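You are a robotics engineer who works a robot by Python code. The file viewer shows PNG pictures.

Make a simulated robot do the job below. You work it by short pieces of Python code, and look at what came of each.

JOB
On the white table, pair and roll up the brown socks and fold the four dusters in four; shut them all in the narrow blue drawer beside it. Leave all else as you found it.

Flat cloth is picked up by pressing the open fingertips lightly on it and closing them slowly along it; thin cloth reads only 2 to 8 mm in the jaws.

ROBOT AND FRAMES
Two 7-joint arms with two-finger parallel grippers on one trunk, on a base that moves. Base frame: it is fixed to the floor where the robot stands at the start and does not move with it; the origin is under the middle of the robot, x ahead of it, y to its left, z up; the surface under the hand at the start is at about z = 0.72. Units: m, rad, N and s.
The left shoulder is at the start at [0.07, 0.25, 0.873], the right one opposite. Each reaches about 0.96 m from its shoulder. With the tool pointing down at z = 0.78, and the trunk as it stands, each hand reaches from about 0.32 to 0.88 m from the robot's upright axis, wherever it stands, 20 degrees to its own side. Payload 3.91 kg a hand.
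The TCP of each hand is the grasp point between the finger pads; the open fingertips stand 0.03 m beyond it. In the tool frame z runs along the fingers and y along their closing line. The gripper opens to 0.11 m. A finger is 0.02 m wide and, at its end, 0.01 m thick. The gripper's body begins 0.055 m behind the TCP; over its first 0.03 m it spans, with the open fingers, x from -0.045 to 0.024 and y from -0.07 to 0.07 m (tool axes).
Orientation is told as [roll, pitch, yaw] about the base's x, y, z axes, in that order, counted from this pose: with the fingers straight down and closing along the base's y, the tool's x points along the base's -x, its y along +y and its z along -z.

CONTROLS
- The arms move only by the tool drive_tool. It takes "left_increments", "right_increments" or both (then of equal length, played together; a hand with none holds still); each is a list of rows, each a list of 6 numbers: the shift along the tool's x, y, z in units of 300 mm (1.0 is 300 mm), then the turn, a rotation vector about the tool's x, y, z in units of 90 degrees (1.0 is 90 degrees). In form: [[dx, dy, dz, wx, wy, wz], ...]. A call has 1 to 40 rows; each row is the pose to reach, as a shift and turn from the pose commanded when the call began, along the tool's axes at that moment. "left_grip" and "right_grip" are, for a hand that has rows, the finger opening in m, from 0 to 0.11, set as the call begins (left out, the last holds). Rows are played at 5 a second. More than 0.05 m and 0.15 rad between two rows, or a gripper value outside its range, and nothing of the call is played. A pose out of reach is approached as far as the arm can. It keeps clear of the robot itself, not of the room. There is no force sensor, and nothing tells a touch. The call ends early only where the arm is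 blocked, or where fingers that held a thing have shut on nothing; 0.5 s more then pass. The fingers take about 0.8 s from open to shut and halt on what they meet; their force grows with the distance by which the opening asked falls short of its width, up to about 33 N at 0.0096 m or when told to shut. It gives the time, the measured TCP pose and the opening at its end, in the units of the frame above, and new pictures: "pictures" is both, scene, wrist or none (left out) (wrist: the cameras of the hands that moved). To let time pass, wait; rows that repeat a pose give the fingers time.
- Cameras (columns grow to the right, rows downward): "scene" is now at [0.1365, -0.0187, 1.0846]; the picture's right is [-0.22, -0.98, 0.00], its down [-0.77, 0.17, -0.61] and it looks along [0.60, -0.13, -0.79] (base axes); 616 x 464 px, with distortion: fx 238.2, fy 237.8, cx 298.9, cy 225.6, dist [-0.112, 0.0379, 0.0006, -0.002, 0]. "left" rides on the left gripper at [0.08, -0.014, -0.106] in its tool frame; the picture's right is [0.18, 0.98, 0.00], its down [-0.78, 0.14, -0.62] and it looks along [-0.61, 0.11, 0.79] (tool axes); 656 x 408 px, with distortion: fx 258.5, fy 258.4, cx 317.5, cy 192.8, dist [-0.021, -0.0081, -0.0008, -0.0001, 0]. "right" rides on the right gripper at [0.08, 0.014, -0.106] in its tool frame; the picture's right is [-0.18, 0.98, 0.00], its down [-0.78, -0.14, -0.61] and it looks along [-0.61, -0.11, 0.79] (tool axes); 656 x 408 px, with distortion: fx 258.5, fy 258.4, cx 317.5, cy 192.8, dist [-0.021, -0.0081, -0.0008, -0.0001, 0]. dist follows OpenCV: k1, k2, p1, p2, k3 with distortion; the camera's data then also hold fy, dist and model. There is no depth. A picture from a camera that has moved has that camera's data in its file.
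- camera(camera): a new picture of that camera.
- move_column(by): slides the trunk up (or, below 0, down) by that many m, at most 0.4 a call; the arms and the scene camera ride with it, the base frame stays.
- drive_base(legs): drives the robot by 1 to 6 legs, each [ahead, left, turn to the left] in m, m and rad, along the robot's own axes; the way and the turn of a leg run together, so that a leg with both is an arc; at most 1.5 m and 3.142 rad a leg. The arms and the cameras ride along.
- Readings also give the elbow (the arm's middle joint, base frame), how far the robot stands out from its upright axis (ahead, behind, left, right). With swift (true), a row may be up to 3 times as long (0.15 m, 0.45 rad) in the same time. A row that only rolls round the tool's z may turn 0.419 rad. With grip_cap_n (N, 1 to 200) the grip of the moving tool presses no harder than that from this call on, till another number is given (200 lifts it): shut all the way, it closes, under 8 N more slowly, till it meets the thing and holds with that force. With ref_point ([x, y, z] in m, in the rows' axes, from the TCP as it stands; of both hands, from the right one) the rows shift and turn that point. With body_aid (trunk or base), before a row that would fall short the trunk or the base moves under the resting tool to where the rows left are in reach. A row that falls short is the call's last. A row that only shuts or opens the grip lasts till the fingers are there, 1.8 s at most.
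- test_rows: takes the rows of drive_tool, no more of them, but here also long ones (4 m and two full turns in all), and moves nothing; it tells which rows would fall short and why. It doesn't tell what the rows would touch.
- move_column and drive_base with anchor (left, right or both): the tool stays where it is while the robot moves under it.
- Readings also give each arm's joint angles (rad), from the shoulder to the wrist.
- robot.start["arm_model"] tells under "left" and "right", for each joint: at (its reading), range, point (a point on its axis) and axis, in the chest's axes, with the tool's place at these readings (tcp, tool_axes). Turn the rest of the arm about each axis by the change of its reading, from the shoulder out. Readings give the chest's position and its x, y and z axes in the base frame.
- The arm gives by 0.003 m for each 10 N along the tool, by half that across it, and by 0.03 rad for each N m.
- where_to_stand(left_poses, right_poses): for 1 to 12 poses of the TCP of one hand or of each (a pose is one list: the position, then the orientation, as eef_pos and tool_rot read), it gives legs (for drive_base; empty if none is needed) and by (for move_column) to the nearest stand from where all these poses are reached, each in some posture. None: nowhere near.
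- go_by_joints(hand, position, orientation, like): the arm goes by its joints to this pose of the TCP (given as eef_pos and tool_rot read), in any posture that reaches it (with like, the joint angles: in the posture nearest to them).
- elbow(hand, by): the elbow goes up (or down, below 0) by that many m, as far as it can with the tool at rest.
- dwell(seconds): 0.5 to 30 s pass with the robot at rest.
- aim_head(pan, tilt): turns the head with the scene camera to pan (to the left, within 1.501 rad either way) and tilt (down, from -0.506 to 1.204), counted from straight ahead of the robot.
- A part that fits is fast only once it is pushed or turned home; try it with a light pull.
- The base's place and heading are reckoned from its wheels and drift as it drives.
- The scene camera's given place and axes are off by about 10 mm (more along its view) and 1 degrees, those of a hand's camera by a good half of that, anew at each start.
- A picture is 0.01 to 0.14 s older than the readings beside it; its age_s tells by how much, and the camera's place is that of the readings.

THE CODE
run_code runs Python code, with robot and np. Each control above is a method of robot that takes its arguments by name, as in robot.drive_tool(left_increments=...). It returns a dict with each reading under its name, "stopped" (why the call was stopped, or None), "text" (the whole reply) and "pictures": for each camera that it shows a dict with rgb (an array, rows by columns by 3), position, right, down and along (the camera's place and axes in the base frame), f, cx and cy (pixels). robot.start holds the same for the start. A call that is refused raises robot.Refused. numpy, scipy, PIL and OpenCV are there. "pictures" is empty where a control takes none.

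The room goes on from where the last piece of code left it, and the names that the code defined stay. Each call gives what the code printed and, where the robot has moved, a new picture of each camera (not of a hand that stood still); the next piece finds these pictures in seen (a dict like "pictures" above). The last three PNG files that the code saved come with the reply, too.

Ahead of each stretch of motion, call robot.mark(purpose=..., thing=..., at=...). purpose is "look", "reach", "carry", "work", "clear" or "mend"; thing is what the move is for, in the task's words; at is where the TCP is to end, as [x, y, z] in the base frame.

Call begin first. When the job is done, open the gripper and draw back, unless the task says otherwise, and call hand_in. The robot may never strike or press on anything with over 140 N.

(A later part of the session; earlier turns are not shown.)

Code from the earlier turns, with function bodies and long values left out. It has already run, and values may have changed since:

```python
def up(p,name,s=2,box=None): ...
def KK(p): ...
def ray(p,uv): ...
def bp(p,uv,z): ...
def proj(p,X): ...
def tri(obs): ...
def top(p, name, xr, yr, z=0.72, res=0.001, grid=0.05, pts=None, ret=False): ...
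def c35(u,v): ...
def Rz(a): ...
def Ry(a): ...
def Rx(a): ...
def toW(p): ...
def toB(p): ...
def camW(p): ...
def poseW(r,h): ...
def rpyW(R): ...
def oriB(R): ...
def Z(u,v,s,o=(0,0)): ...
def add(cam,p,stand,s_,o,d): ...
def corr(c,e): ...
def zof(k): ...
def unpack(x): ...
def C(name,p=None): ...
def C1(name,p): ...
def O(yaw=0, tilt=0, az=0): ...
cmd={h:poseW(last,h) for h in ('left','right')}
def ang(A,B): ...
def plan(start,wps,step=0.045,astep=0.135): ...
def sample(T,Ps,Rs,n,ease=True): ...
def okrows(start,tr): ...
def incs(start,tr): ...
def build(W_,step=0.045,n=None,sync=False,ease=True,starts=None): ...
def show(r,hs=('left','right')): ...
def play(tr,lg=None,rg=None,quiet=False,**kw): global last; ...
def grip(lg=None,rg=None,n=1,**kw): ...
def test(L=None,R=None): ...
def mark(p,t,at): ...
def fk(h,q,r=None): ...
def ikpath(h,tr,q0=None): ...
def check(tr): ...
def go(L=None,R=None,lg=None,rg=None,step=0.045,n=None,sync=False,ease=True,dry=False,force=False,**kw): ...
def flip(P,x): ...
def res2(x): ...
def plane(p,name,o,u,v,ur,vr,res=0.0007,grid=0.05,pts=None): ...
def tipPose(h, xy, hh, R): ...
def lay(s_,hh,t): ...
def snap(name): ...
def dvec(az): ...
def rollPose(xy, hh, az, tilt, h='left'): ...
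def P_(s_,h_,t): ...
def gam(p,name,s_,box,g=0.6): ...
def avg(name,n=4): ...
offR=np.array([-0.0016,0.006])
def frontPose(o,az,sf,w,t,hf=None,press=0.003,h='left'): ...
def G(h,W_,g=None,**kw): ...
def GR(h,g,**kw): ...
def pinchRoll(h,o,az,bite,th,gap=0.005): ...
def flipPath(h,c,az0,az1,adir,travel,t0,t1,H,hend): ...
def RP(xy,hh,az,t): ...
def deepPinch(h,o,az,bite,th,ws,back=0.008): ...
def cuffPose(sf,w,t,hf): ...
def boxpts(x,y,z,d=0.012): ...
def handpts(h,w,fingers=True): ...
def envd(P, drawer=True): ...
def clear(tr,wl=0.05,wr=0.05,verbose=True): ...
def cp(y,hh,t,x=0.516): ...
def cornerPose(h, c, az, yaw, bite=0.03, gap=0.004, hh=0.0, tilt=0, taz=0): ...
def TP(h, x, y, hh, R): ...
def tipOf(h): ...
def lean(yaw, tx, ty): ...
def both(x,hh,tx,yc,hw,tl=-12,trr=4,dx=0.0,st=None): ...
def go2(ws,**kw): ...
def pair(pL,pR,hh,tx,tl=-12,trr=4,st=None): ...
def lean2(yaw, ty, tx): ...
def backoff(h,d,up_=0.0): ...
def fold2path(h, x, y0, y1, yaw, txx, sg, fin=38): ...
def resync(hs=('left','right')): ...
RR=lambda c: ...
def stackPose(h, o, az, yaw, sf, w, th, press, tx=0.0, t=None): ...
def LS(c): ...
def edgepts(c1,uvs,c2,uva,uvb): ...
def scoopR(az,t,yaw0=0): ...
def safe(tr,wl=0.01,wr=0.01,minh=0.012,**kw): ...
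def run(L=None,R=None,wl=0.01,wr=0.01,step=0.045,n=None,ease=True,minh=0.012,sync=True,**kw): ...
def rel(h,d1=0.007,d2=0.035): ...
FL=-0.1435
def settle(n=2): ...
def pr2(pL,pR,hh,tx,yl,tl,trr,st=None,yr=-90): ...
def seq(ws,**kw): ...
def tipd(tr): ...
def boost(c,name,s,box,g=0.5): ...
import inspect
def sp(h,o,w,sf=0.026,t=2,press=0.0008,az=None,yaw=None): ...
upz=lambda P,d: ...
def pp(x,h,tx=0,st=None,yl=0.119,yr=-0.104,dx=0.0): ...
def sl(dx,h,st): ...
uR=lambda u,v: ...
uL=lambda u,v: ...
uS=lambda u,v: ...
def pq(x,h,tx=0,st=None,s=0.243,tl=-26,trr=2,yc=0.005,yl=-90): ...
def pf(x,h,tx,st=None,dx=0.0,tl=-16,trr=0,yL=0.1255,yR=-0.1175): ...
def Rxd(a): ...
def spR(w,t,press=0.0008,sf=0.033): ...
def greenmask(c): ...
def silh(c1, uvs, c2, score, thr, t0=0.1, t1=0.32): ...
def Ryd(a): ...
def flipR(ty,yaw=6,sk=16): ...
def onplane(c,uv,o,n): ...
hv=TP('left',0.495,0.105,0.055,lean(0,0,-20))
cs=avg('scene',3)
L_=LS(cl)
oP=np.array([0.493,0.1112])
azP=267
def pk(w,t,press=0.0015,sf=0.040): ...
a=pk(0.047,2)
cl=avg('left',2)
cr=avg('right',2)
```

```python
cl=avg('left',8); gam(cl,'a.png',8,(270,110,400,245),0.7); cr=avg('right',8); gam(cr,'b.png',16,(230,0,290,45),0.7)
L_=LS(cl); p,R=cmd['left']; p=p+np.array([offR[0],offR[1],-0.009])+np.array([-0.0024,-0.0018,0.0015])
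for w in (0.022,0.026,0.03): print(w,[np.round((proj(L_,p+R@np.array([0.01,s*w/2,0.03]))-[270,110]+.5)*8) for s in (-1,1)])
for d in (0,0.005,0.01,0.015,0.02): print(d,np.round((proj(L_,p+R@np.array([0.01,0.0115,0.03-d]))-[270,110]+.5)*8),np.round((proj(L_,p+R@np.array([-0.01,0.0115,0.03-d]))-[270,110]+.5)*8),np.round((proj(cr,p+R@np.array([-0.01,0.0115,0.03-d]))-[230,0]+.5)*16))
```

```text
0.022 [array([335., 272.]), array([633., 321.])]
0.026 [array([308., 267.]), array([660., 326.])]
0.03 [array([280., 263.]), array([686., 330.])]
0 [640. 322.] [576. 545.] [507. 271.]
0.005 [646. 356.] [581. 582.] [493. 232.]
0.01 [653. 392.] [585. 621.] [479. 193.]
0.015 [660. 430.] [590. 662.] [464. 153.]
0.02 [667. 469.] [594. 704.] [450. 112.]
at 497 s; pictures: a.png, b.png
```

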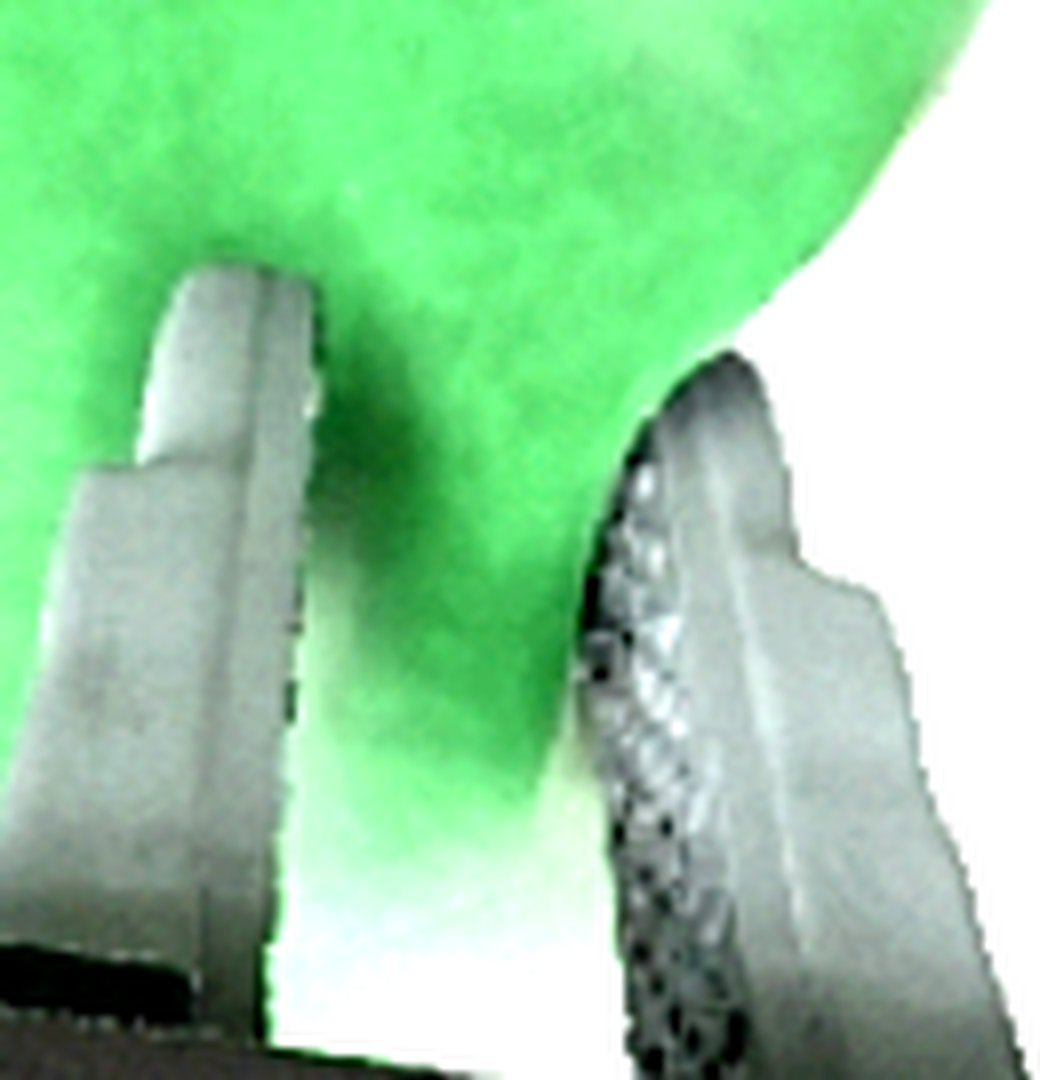

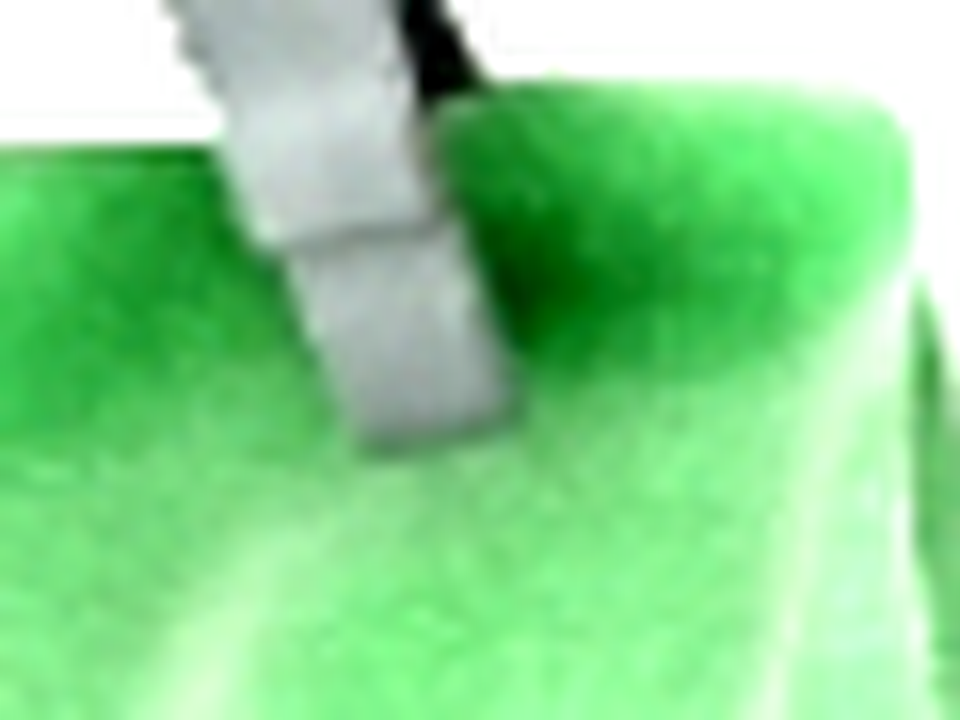

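```python
r=run(L=[pk(0.008,3,0.0008)],lg=0,wl=0.01,wr=0.02,ease=False,grip_cap_n=30)
if r['left_gripper_width']>0.0065: r=grip(lg=0)
cl=avg('left',2); up(cl,'a.png',4,(200,0,440,230)); t=tipOf('left')
r=run(L=[(*TP('left',t[0],t[1]-0.003,0.022,O(-3,3,267)),0.02)],wl=0.01,wr=0.02)
cl=avg('left',2); cr=avg('right',2)
up(cl,'c.png',4,(200,0,440,230)); up(cr,'b.png',6,(200,0,360,130))
```

```text
hands 0.363 @ 0 | body-env L,R [0.089 0.225] [0 0] | all-env L,R [0.006 0.216] [0 0] n 1
left p [0.4903 0.0693 0.755 ] err [-2.5 -1.5  1.7] [ 0.001 -0.    -0.004] w 0.0044 q [1.492, 0.463, -2.016, 1.871, 1.351, -1.086, 1.414] elb [0.44 0.41 1.11]
t 497.4 stopped None chest z 1.1427
hands 0.354 @ 2 | body-env L,R [0.096 0.225] [0 0] | all-env L,R [0.014 0.216] [0 0] n 3
left p [0.4906 0.0665 0.7757] err [-2.2 -1.4  0.2] [ 0.003  0.002 -0.004] w 0.0033 q [1.52, 0.468, -1.991, 1.894, 1.381, -1.117, 1.415] elb [0.44 0.41 1.12]
t 498.6 stopped None chest z 1.1427
at 499 s; pictures: scene, left, a.png, c.png, b.png
```

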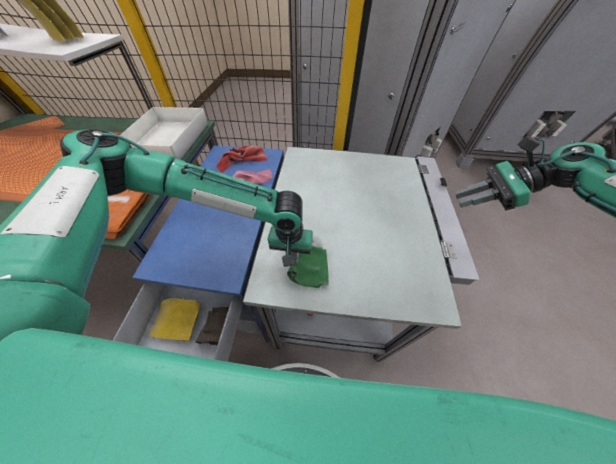

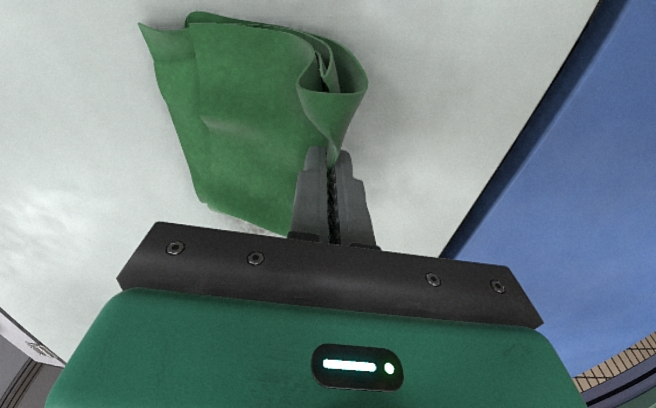

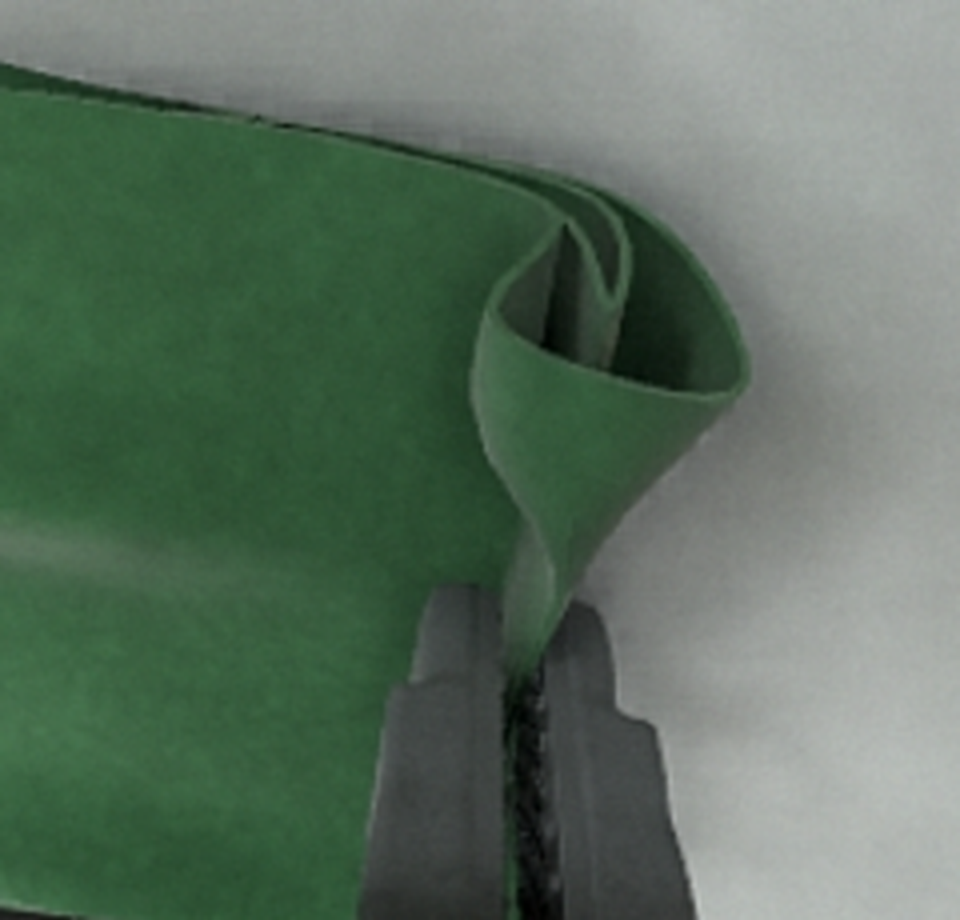

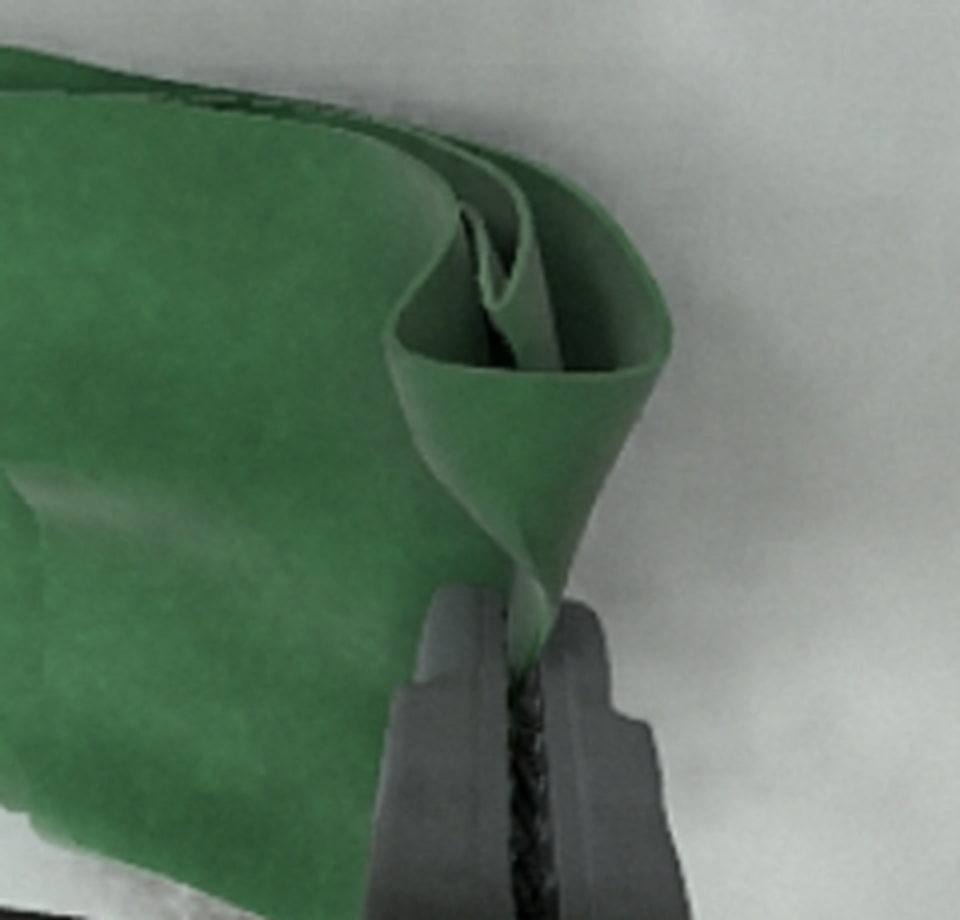

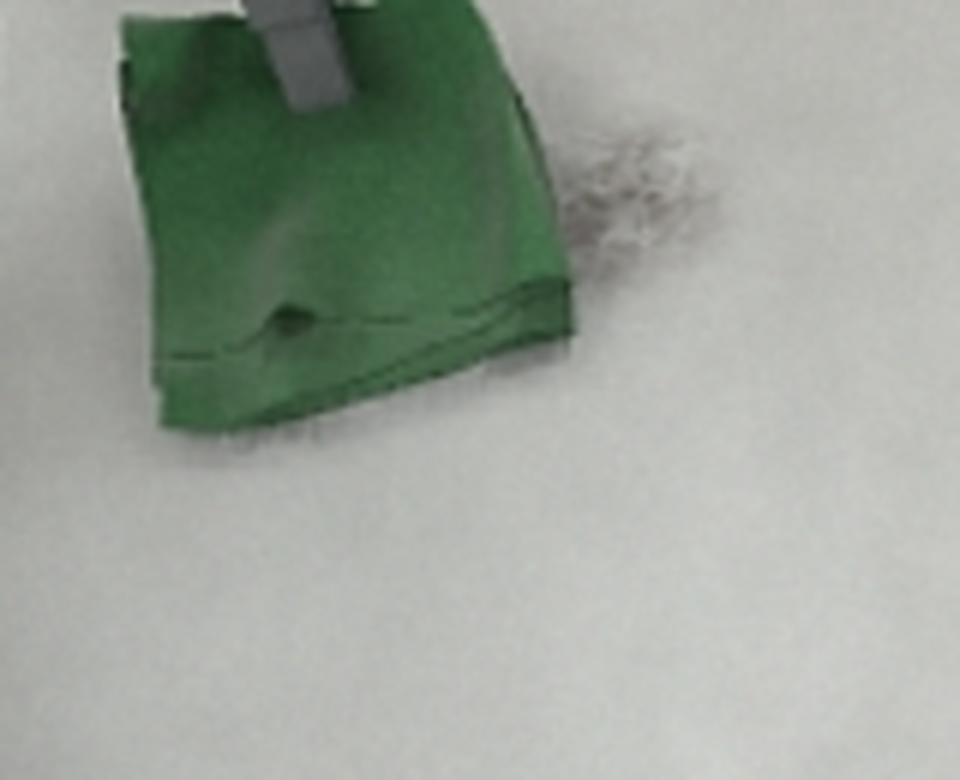

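```python
XD=0.183
def dl(y,h,ty,x=None,yaw=-180): return TP('left',XD if x is None else x,y,FL+h,lean(yaw,0,ty))
Lc=[(*TP('left',0.485,0.062,0.125,O(-10,0,0)),0.035),TP('left',0.40,0.17,0.14,O(-60,0,0)),TP('left',0.28,0.34,0.125,O(-125,0,0)),(*TP('left',0.195,0.47,0.05,O(-175,0,0)),0.035),(*dl(0.497,0.135,0),0.03)]
Ll=[(*dl(0.497,0.098,2),0.025),(*dl(0.476,0.088,9),0.025),(*dl(0.445,0.066,19),0.025),(*dl(0.417,0.04,29),0.025),(*dl(0.402,0.017,35),0.02)]
tr=go(L=Lc+Ll,dry=True); res=clear(tr,0.01,0.02)
q=np.degrees([a[0] for a in ikpath('left',tr['left'])]); print(np.round(q.min(0)),np.round(q.max(0)),np.round(q[-1])); print(np.round(res[-12:,[1,3]].T,3))
cs=avg('scene',4); top(cs,'a.png',(0.05,0.42),(0.19,0.58),z=0.573,res=0.0005)
```

```text
35 left hand would fall short: row 15, 16, 17, 18, 19, 20, 21, 22, 23, 24, 25, 26, 27, 28, 29, 30 (row 15: joint 4 at its end (1 is at the shoulder); short by 0.027 m and 0.14 rad; another posture of the arm reaches the last pose; with body_aid the robot looks for a place from which the rows are in reach)
hands 0.325 @ 3 | body-env L,R [0.022 0.225] [34  0] | all-env L,R [0.016 0.216] [34  0] n 35
[  62.   26. -146.  108.   21.  -88. -159.] [ 112.  126. -109.  144.   89.  -56.   80.] [  62.   48. -146.  126.   29.  -88.  -69.]
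[[0.185 0.167 0.14  0.111 0.085 0.068 0.053 0.039 0.037 0.037 0.032 0.022]
 [0.119 0.096 0.064 0.038 0.028 0.04  0.053 0.039 0.037 0.036 0.021 0.016]]
at 499 s; pictures: scene, a.png
```

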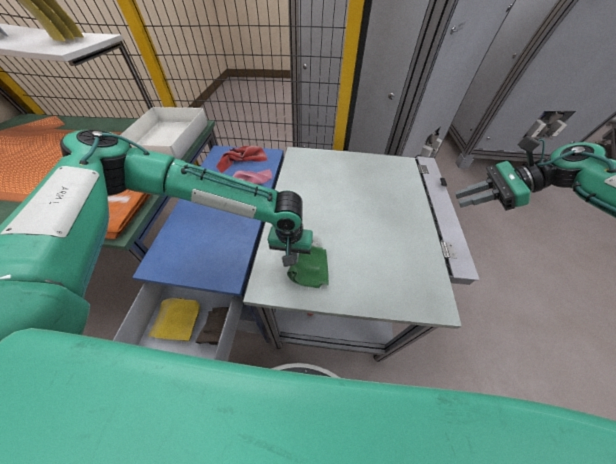

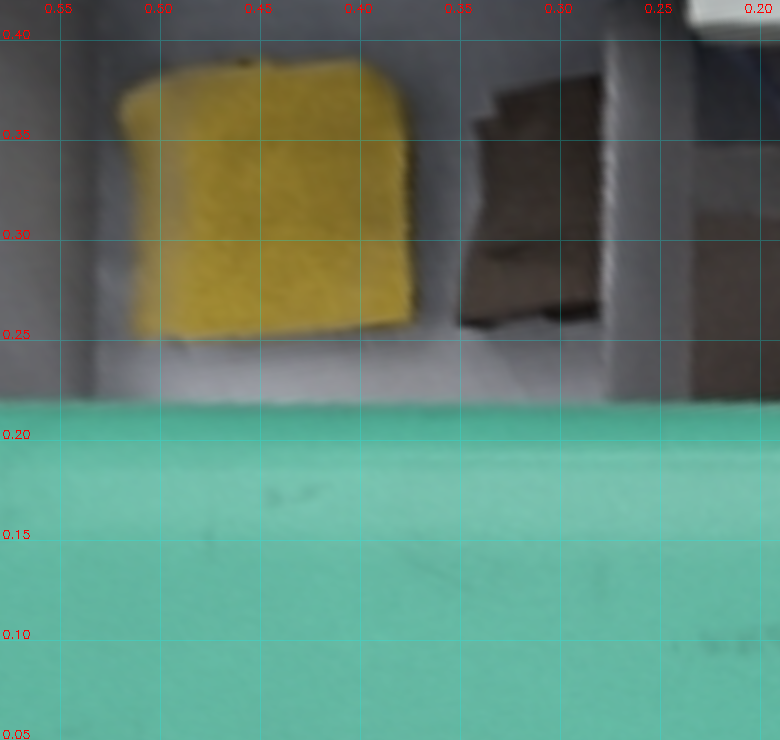

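```python
Lc=[(*TP('left',0.485,0.062,0.125,O(-10,0,0)),0.035),TP('left',0.43,0.26,0.135,O(-70,0,0)),TP('left',0.335,0.44,0.125,O(-125,0,0)),(*TP('left',0.225,0.495,0.055,O(-165,0,0)),0.035),(*dl(0.497,0.135,0),0.03)]
tr=go(L=Lc+Ll,dry=True); res=clear(tr,0.01,0.02)
q=np.degrees([a[0] for a in ikpath('left',tr['left'])]); print(np.round(q.min(0)),np.round(q.max(0)),np.round(q[-1])); print(np.round(q[::3])); print(np.round(res[-12:,[1,3]].T,3))
```

```text
35 every row is in reach
hands 0.325 @ 3 | body-env L,R [0.022 0.225] [34  0] | all-env L,R [0.016 0.216] [34  0] n 35
[  61.   26. -145.  108.   21.  -89. -155.] [ 108.  122. -109.  137.   89.  -55.   80.] [  61.   49. -144.  126.   29.  -89.  -70.]
[[  88.   27. -114.  108.   81.  -65.   80.]
 [  97.   26. -109.  113.   89.  -73.   74.]
 [  98.   35. -111.  119.   88.  -73.   49.]
 [ 101.   50. -114.  127.   86.  -73.   18.]
 [ 104.   66. -118.  131.   84.  -75.  -16.]
 [ 107.   83. -121.  134.   81.  -78.  -53.]
 [ 108.   99. -121.  135.   79.  -83.  -89.]
 [ 103.  113. -122.  137.   72.  -81. -123.]
 [  96.  122. -128.  136.   63.  -70. -150.]
 [  91.  114. -142.  131.   49.  -55. -149.]
 [  72.   80. -145.  135.   21.  -70.  -95.]
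 [  62.   51. -144.  128.   28.  -88.  -71.]]
[[0.18  0.158 0.132 0.106 0.082 0.066 0.051 0.039 0.037 0.037 0.031 0.022]
 [0.099 0.078 0.054 0.035 0.028 0.044 0.051 0.039 0.037 0.036 0.021 0.016]]
at 499 s; pictures: scene
```

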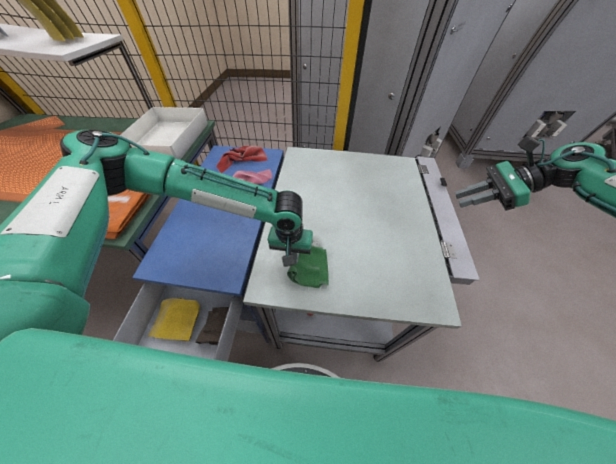

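```python
mark('carry','green duster',dl(0.402,0.017,35)[0])
run(L=Lc[:1],wl=0.01,wr=0.02)
cl=snap('left'); cr=snap('right')
up(cl,'c.png',4,(220,0,440,230)); up(cr,'b.png',6,(190,0,360,110))
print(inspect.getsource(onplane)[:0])
```

```text
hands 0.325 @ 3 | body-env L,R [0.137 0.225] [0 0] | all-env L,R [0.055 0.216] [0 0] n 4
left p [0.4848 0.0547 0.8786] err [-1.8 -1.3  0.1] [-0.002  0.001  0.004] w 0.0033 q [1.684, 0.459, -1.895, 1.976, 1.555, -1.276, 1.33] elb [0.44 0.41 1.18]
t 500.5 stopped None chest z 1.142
at 501 s; pictures: scene, left, c.png, b.png
```

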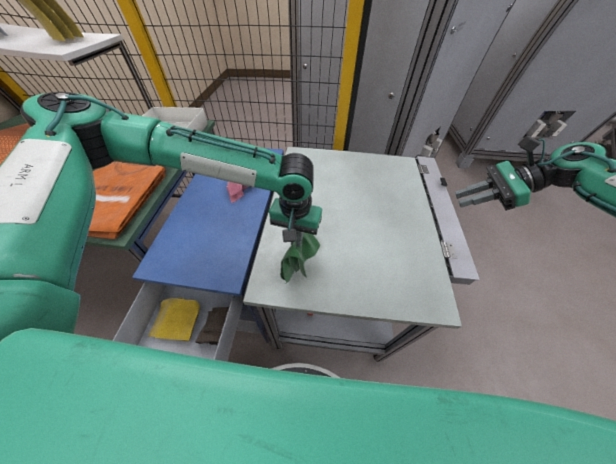

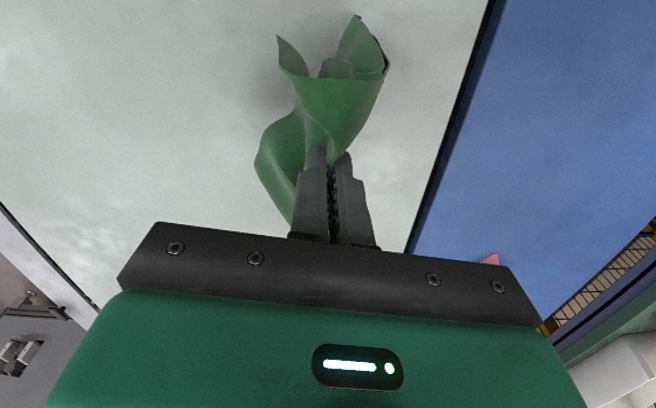

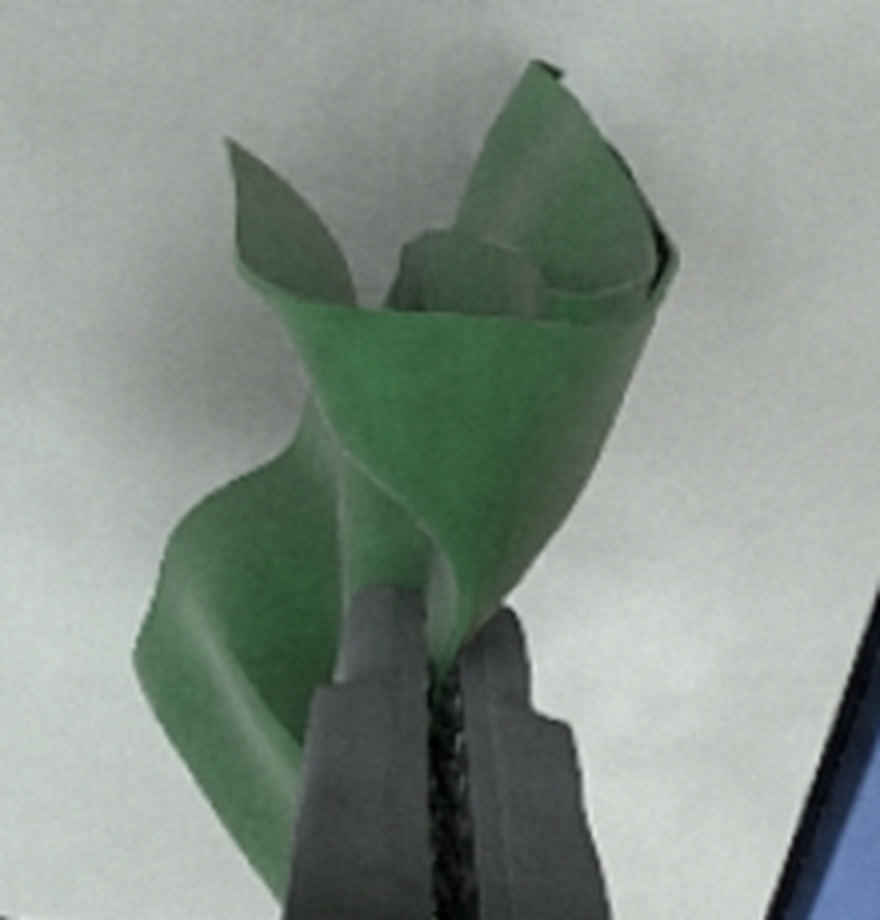

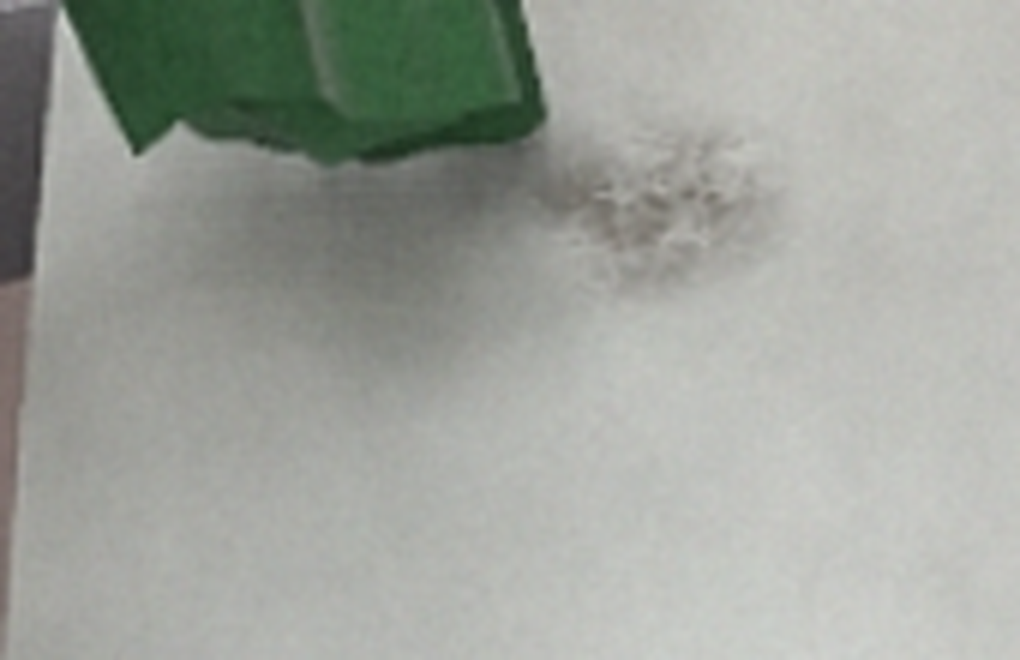

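```python
cr=snap('right'); cs=avg('scene',4); cl=snap('left'); L_=LS(cl)
up(cs,'a.png',12,(268,222,335,292)); up(cr,'b.png',8,(190,0,300,50)); up(cl,'c.png',5,(240,0,410,200))
for uv,y in [((135,155),0.045),((330,165),0.055),((545,125),0.04),((430,150),0.05)]:
    print(uv,np.round(onplane(cr,Z(*uv,6,(190,0)),np.array([0.495,y,0.8]),np.array([0,1,0]))-[0,0,0.7145],3))
print(tri([(L_,Z(228,138,4,(220,0))),(cr,Z(135,155,6,(190,0)))]))
```

```text
(135, 155) [0.419 0.045 0.039]
(330, 165) [0.471 0.055 0.014]
(545, 125) [0.543 0.04  0.023]
(430, 150) [0.504 0.05  0.015]
(array([0.4259, 0.0261, 0.7667]), [array([0.6, 1.3]), array([-0.4,  0.3])])
at 501 s; pictures: a.png, b.png, c.png
```

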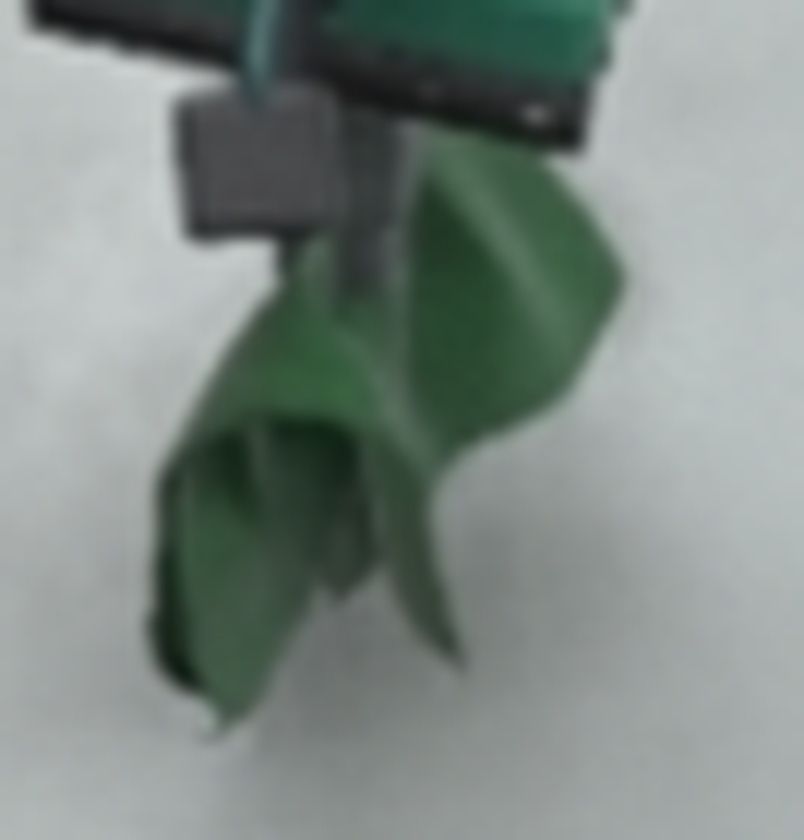

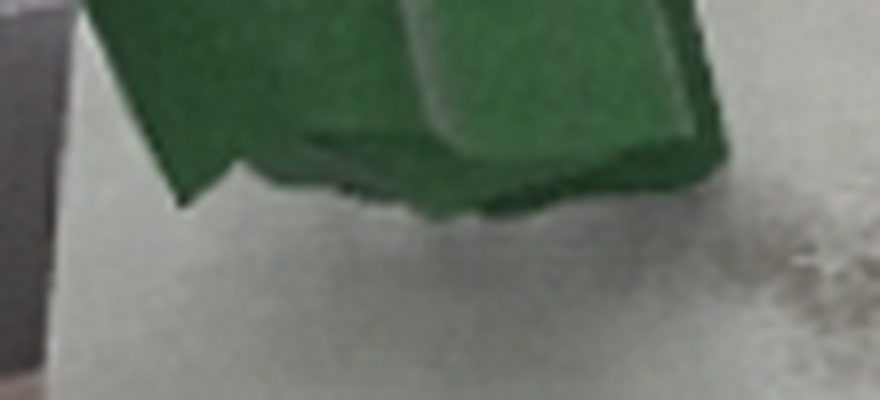

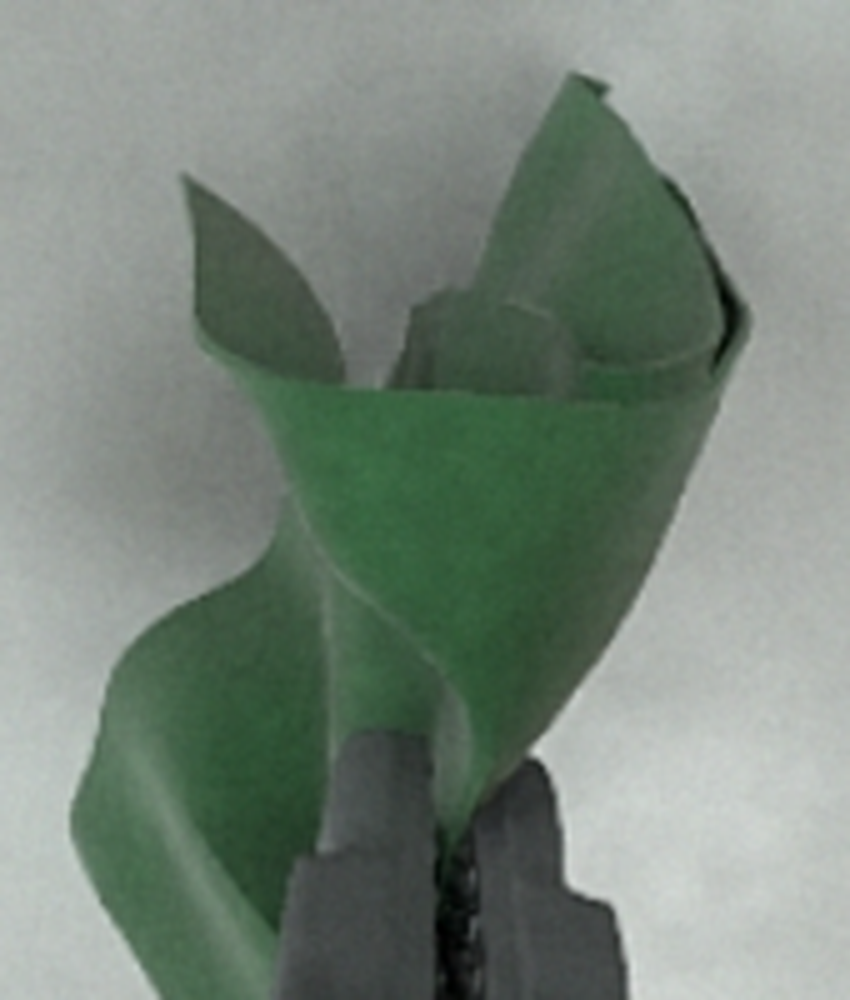

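```python
Lc=[TP('left',0.43,0.26,0.14,O(-70,0,0)),TP('left',0.335,0.43,0.13,O(-125,0,0)),(*TP('left',0.228,0.47,0.06,O(-165,0,0)),0.035),(*dl(0.474,0.135,0),0.03)]
Ll=[(*dl(0.476,0.105,2),0.025),(*dl(0.445,0.098,8),0.025),(*dl(0.412,0.076,16),0.025),(*dl(0.387,0.046,24),0.025),(*dl(0.374,0.017,28),0.02)]
tr=go(L=Lc+Ll,dry=True); res=clear(tr,0.01,0.02); print(np.round(res[-8:,[1,3]].T,3))
run(L=Lc,wl=0.01,wr=0.02)
cl=avg('left',2); cs=avg('scene',2)
up(cl,'c.png',1.6); up(cs,'a.png',5,(100,250,280,370))
```

```text
32 every row is in reach
hands 0.333 @ 0 | body-env L,R [0.012 0.225] [31  0] | all-env L,R [0.012 0.216] [31  0] n 32
[[0.083 0.074 0.06  0.045 0.037 0.026 0.016 0.012]
 [0.051 0.072 0.06  0.045 0.037 0.026 0.016 0.012]]
hands 0.333 @ 0 | body-env L,R [0.115 0.225] [23  0] | all-env L,R [0.059 0.216] [23  0] n 24
left p [0.1824 0.4677 0.7458] err [-2.2 -0.3  0.8] [ 0.     0.003 -0.003] w 0.0033 q [1.319, 1.962, -2.215, 2.391, 0.911, -0.939, -2.527] elb [-0.07  0.62  1.16]
t 506.7 stopped None chest z 1.1424
at 508 s; pictures: scene, left, c.png, a.png
```

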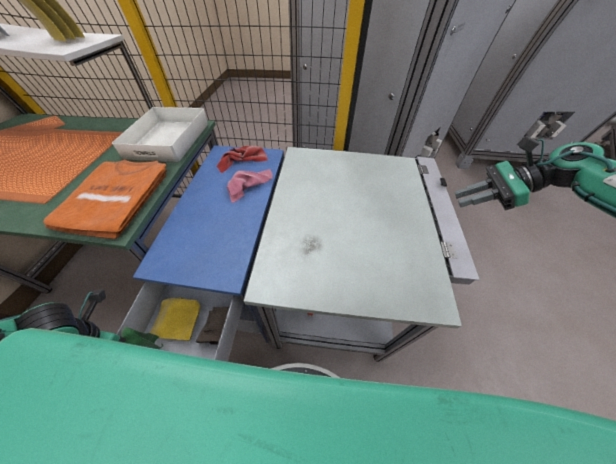

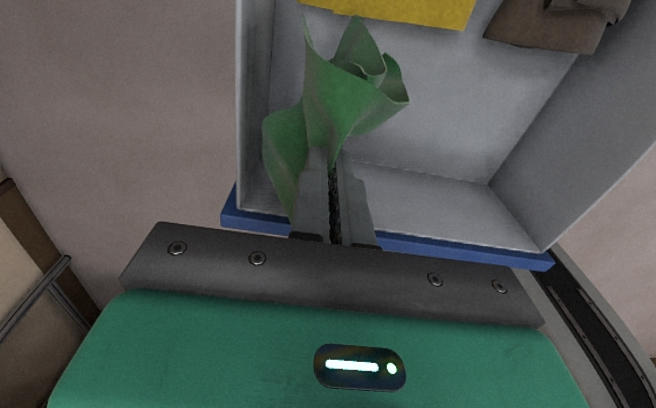

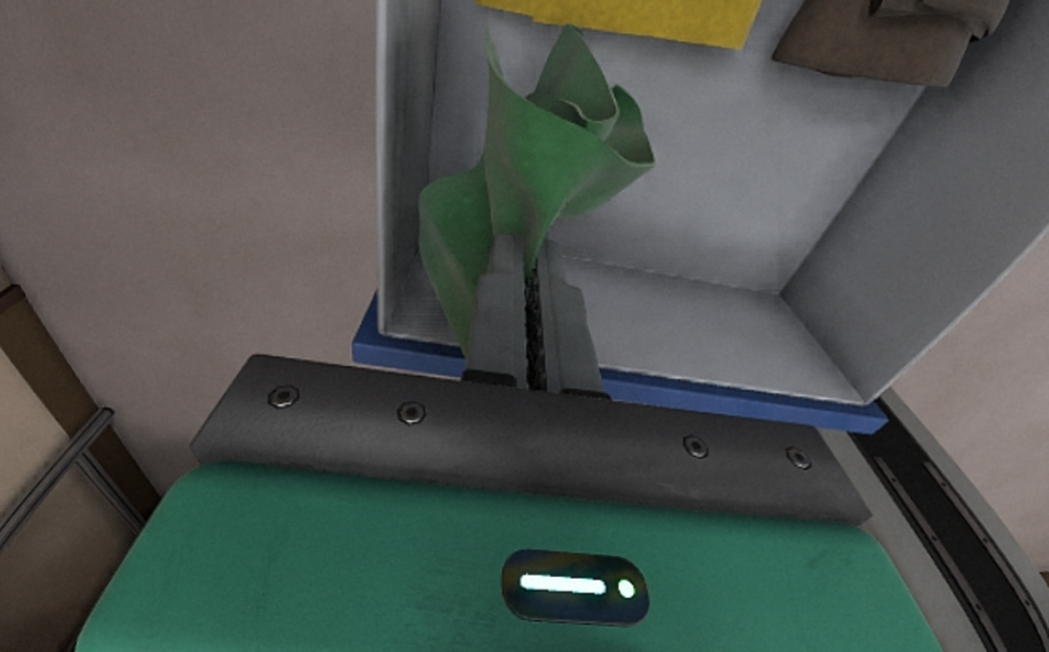

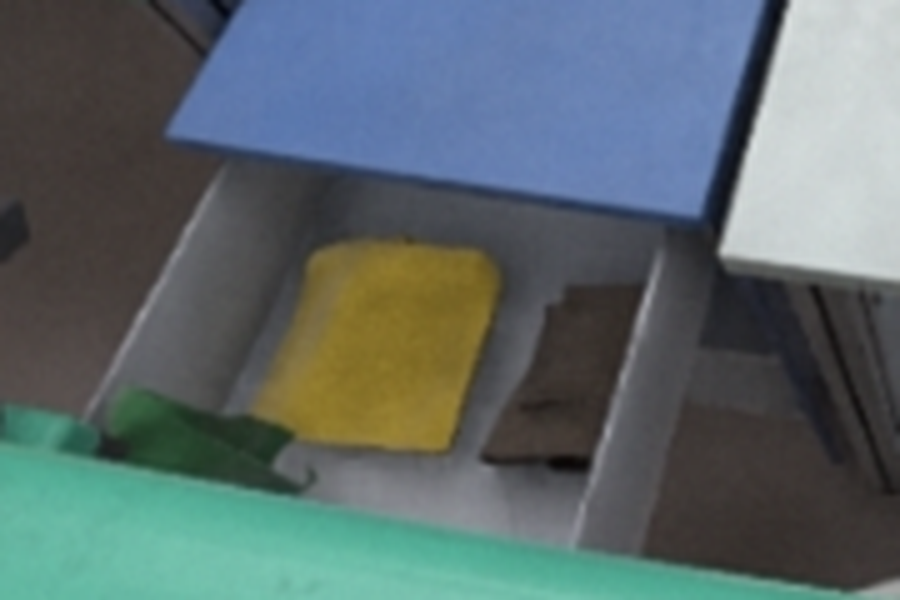

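```python
cl=avg('left',6); gam(cl,'a.png',6,(250,0,420,170),0.7); cs=avg('scene',6); gam(cs,'b.png',16,(115,320,175,356),0.6)
L_=LS(cl); top(L_,'c.png',(0.06,0.34),(0.20,0.56),z=0.572,res=0.0004,grid=0.02)
```

```text
at 508 s; pictures: a.png, b.png, c.png
```

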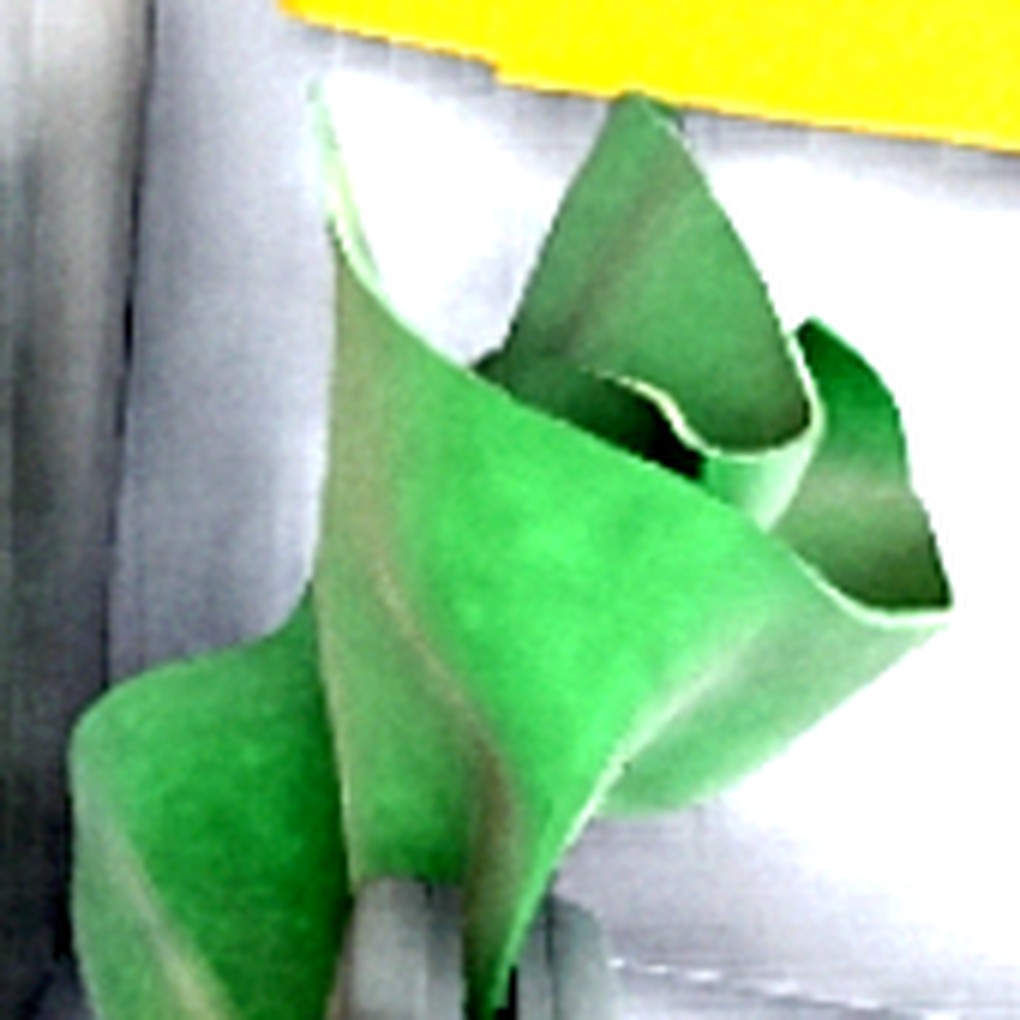

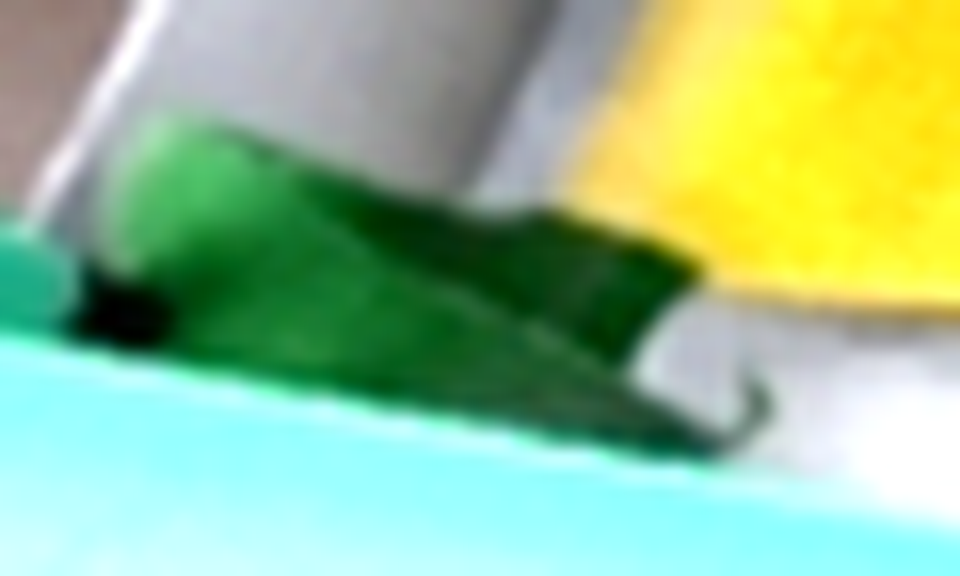

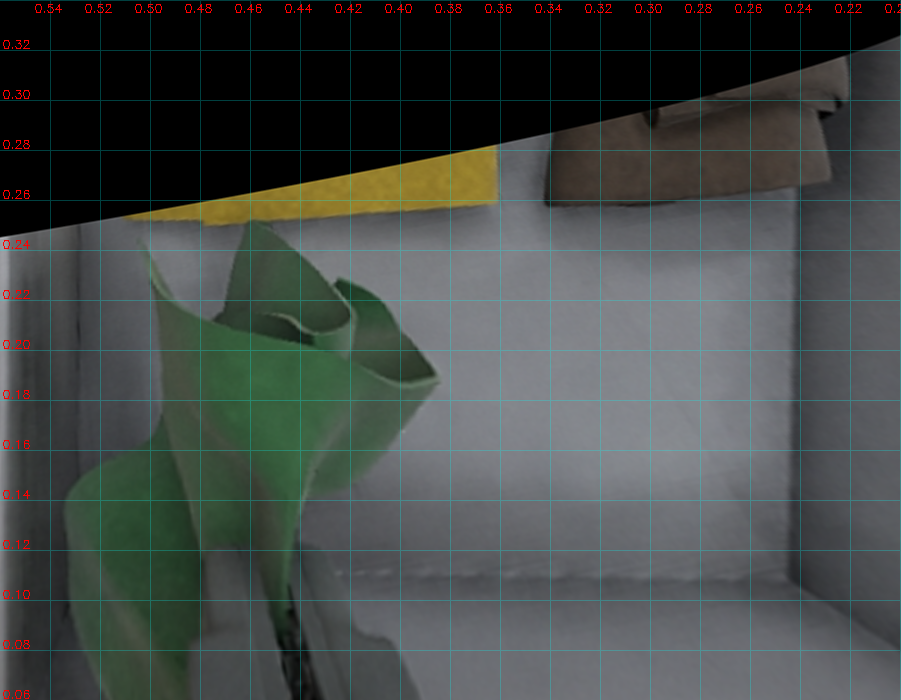

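```python
Ll=[(*dl(0.482,0.103,2,0.188),0.02),(*dl(0.45,0.097,7,0.184),0.018),(*dl(0.418,0.077,14,0.181),0.018),(*dl(0.393,0.047,21,0.18),0.018),(*dl(0.381,0.018,25,0.18),0.018)]
run(L=Ll,wl=0.006,wr=0.02)
cl=avg('left',3); cs=avg('scene',2)
gam(cl,'a.png',4,(170,0,430,230),0.7); up(cs,'b.png',5,(100,250,280,370)); top(LS(cl),'c.png',(0.06,0.30),(0.30,0.56),z=0.574,res=0.0004,grid=0.02)
```

```text
hands 0.674 @ 11 | body-env L,R [0.023 0.225] [11  0] | all-env L,R [0.02  0.216] [11  0] n 12
left p [0.1802 0.3621 0.6263] err [-1.4 -0.2  1.1] [ 0.005  0.002 -0.001] w 0.0033 q [0.796, 1.087, -2.143, 2.271, 0.353, -1.504, -1.475] elb [0.21 0.59 1.  ]
t 510.3 stopped None chest z 1.1425
at 510 s; pictures: scene, left, a.png, b.png, c.png
```

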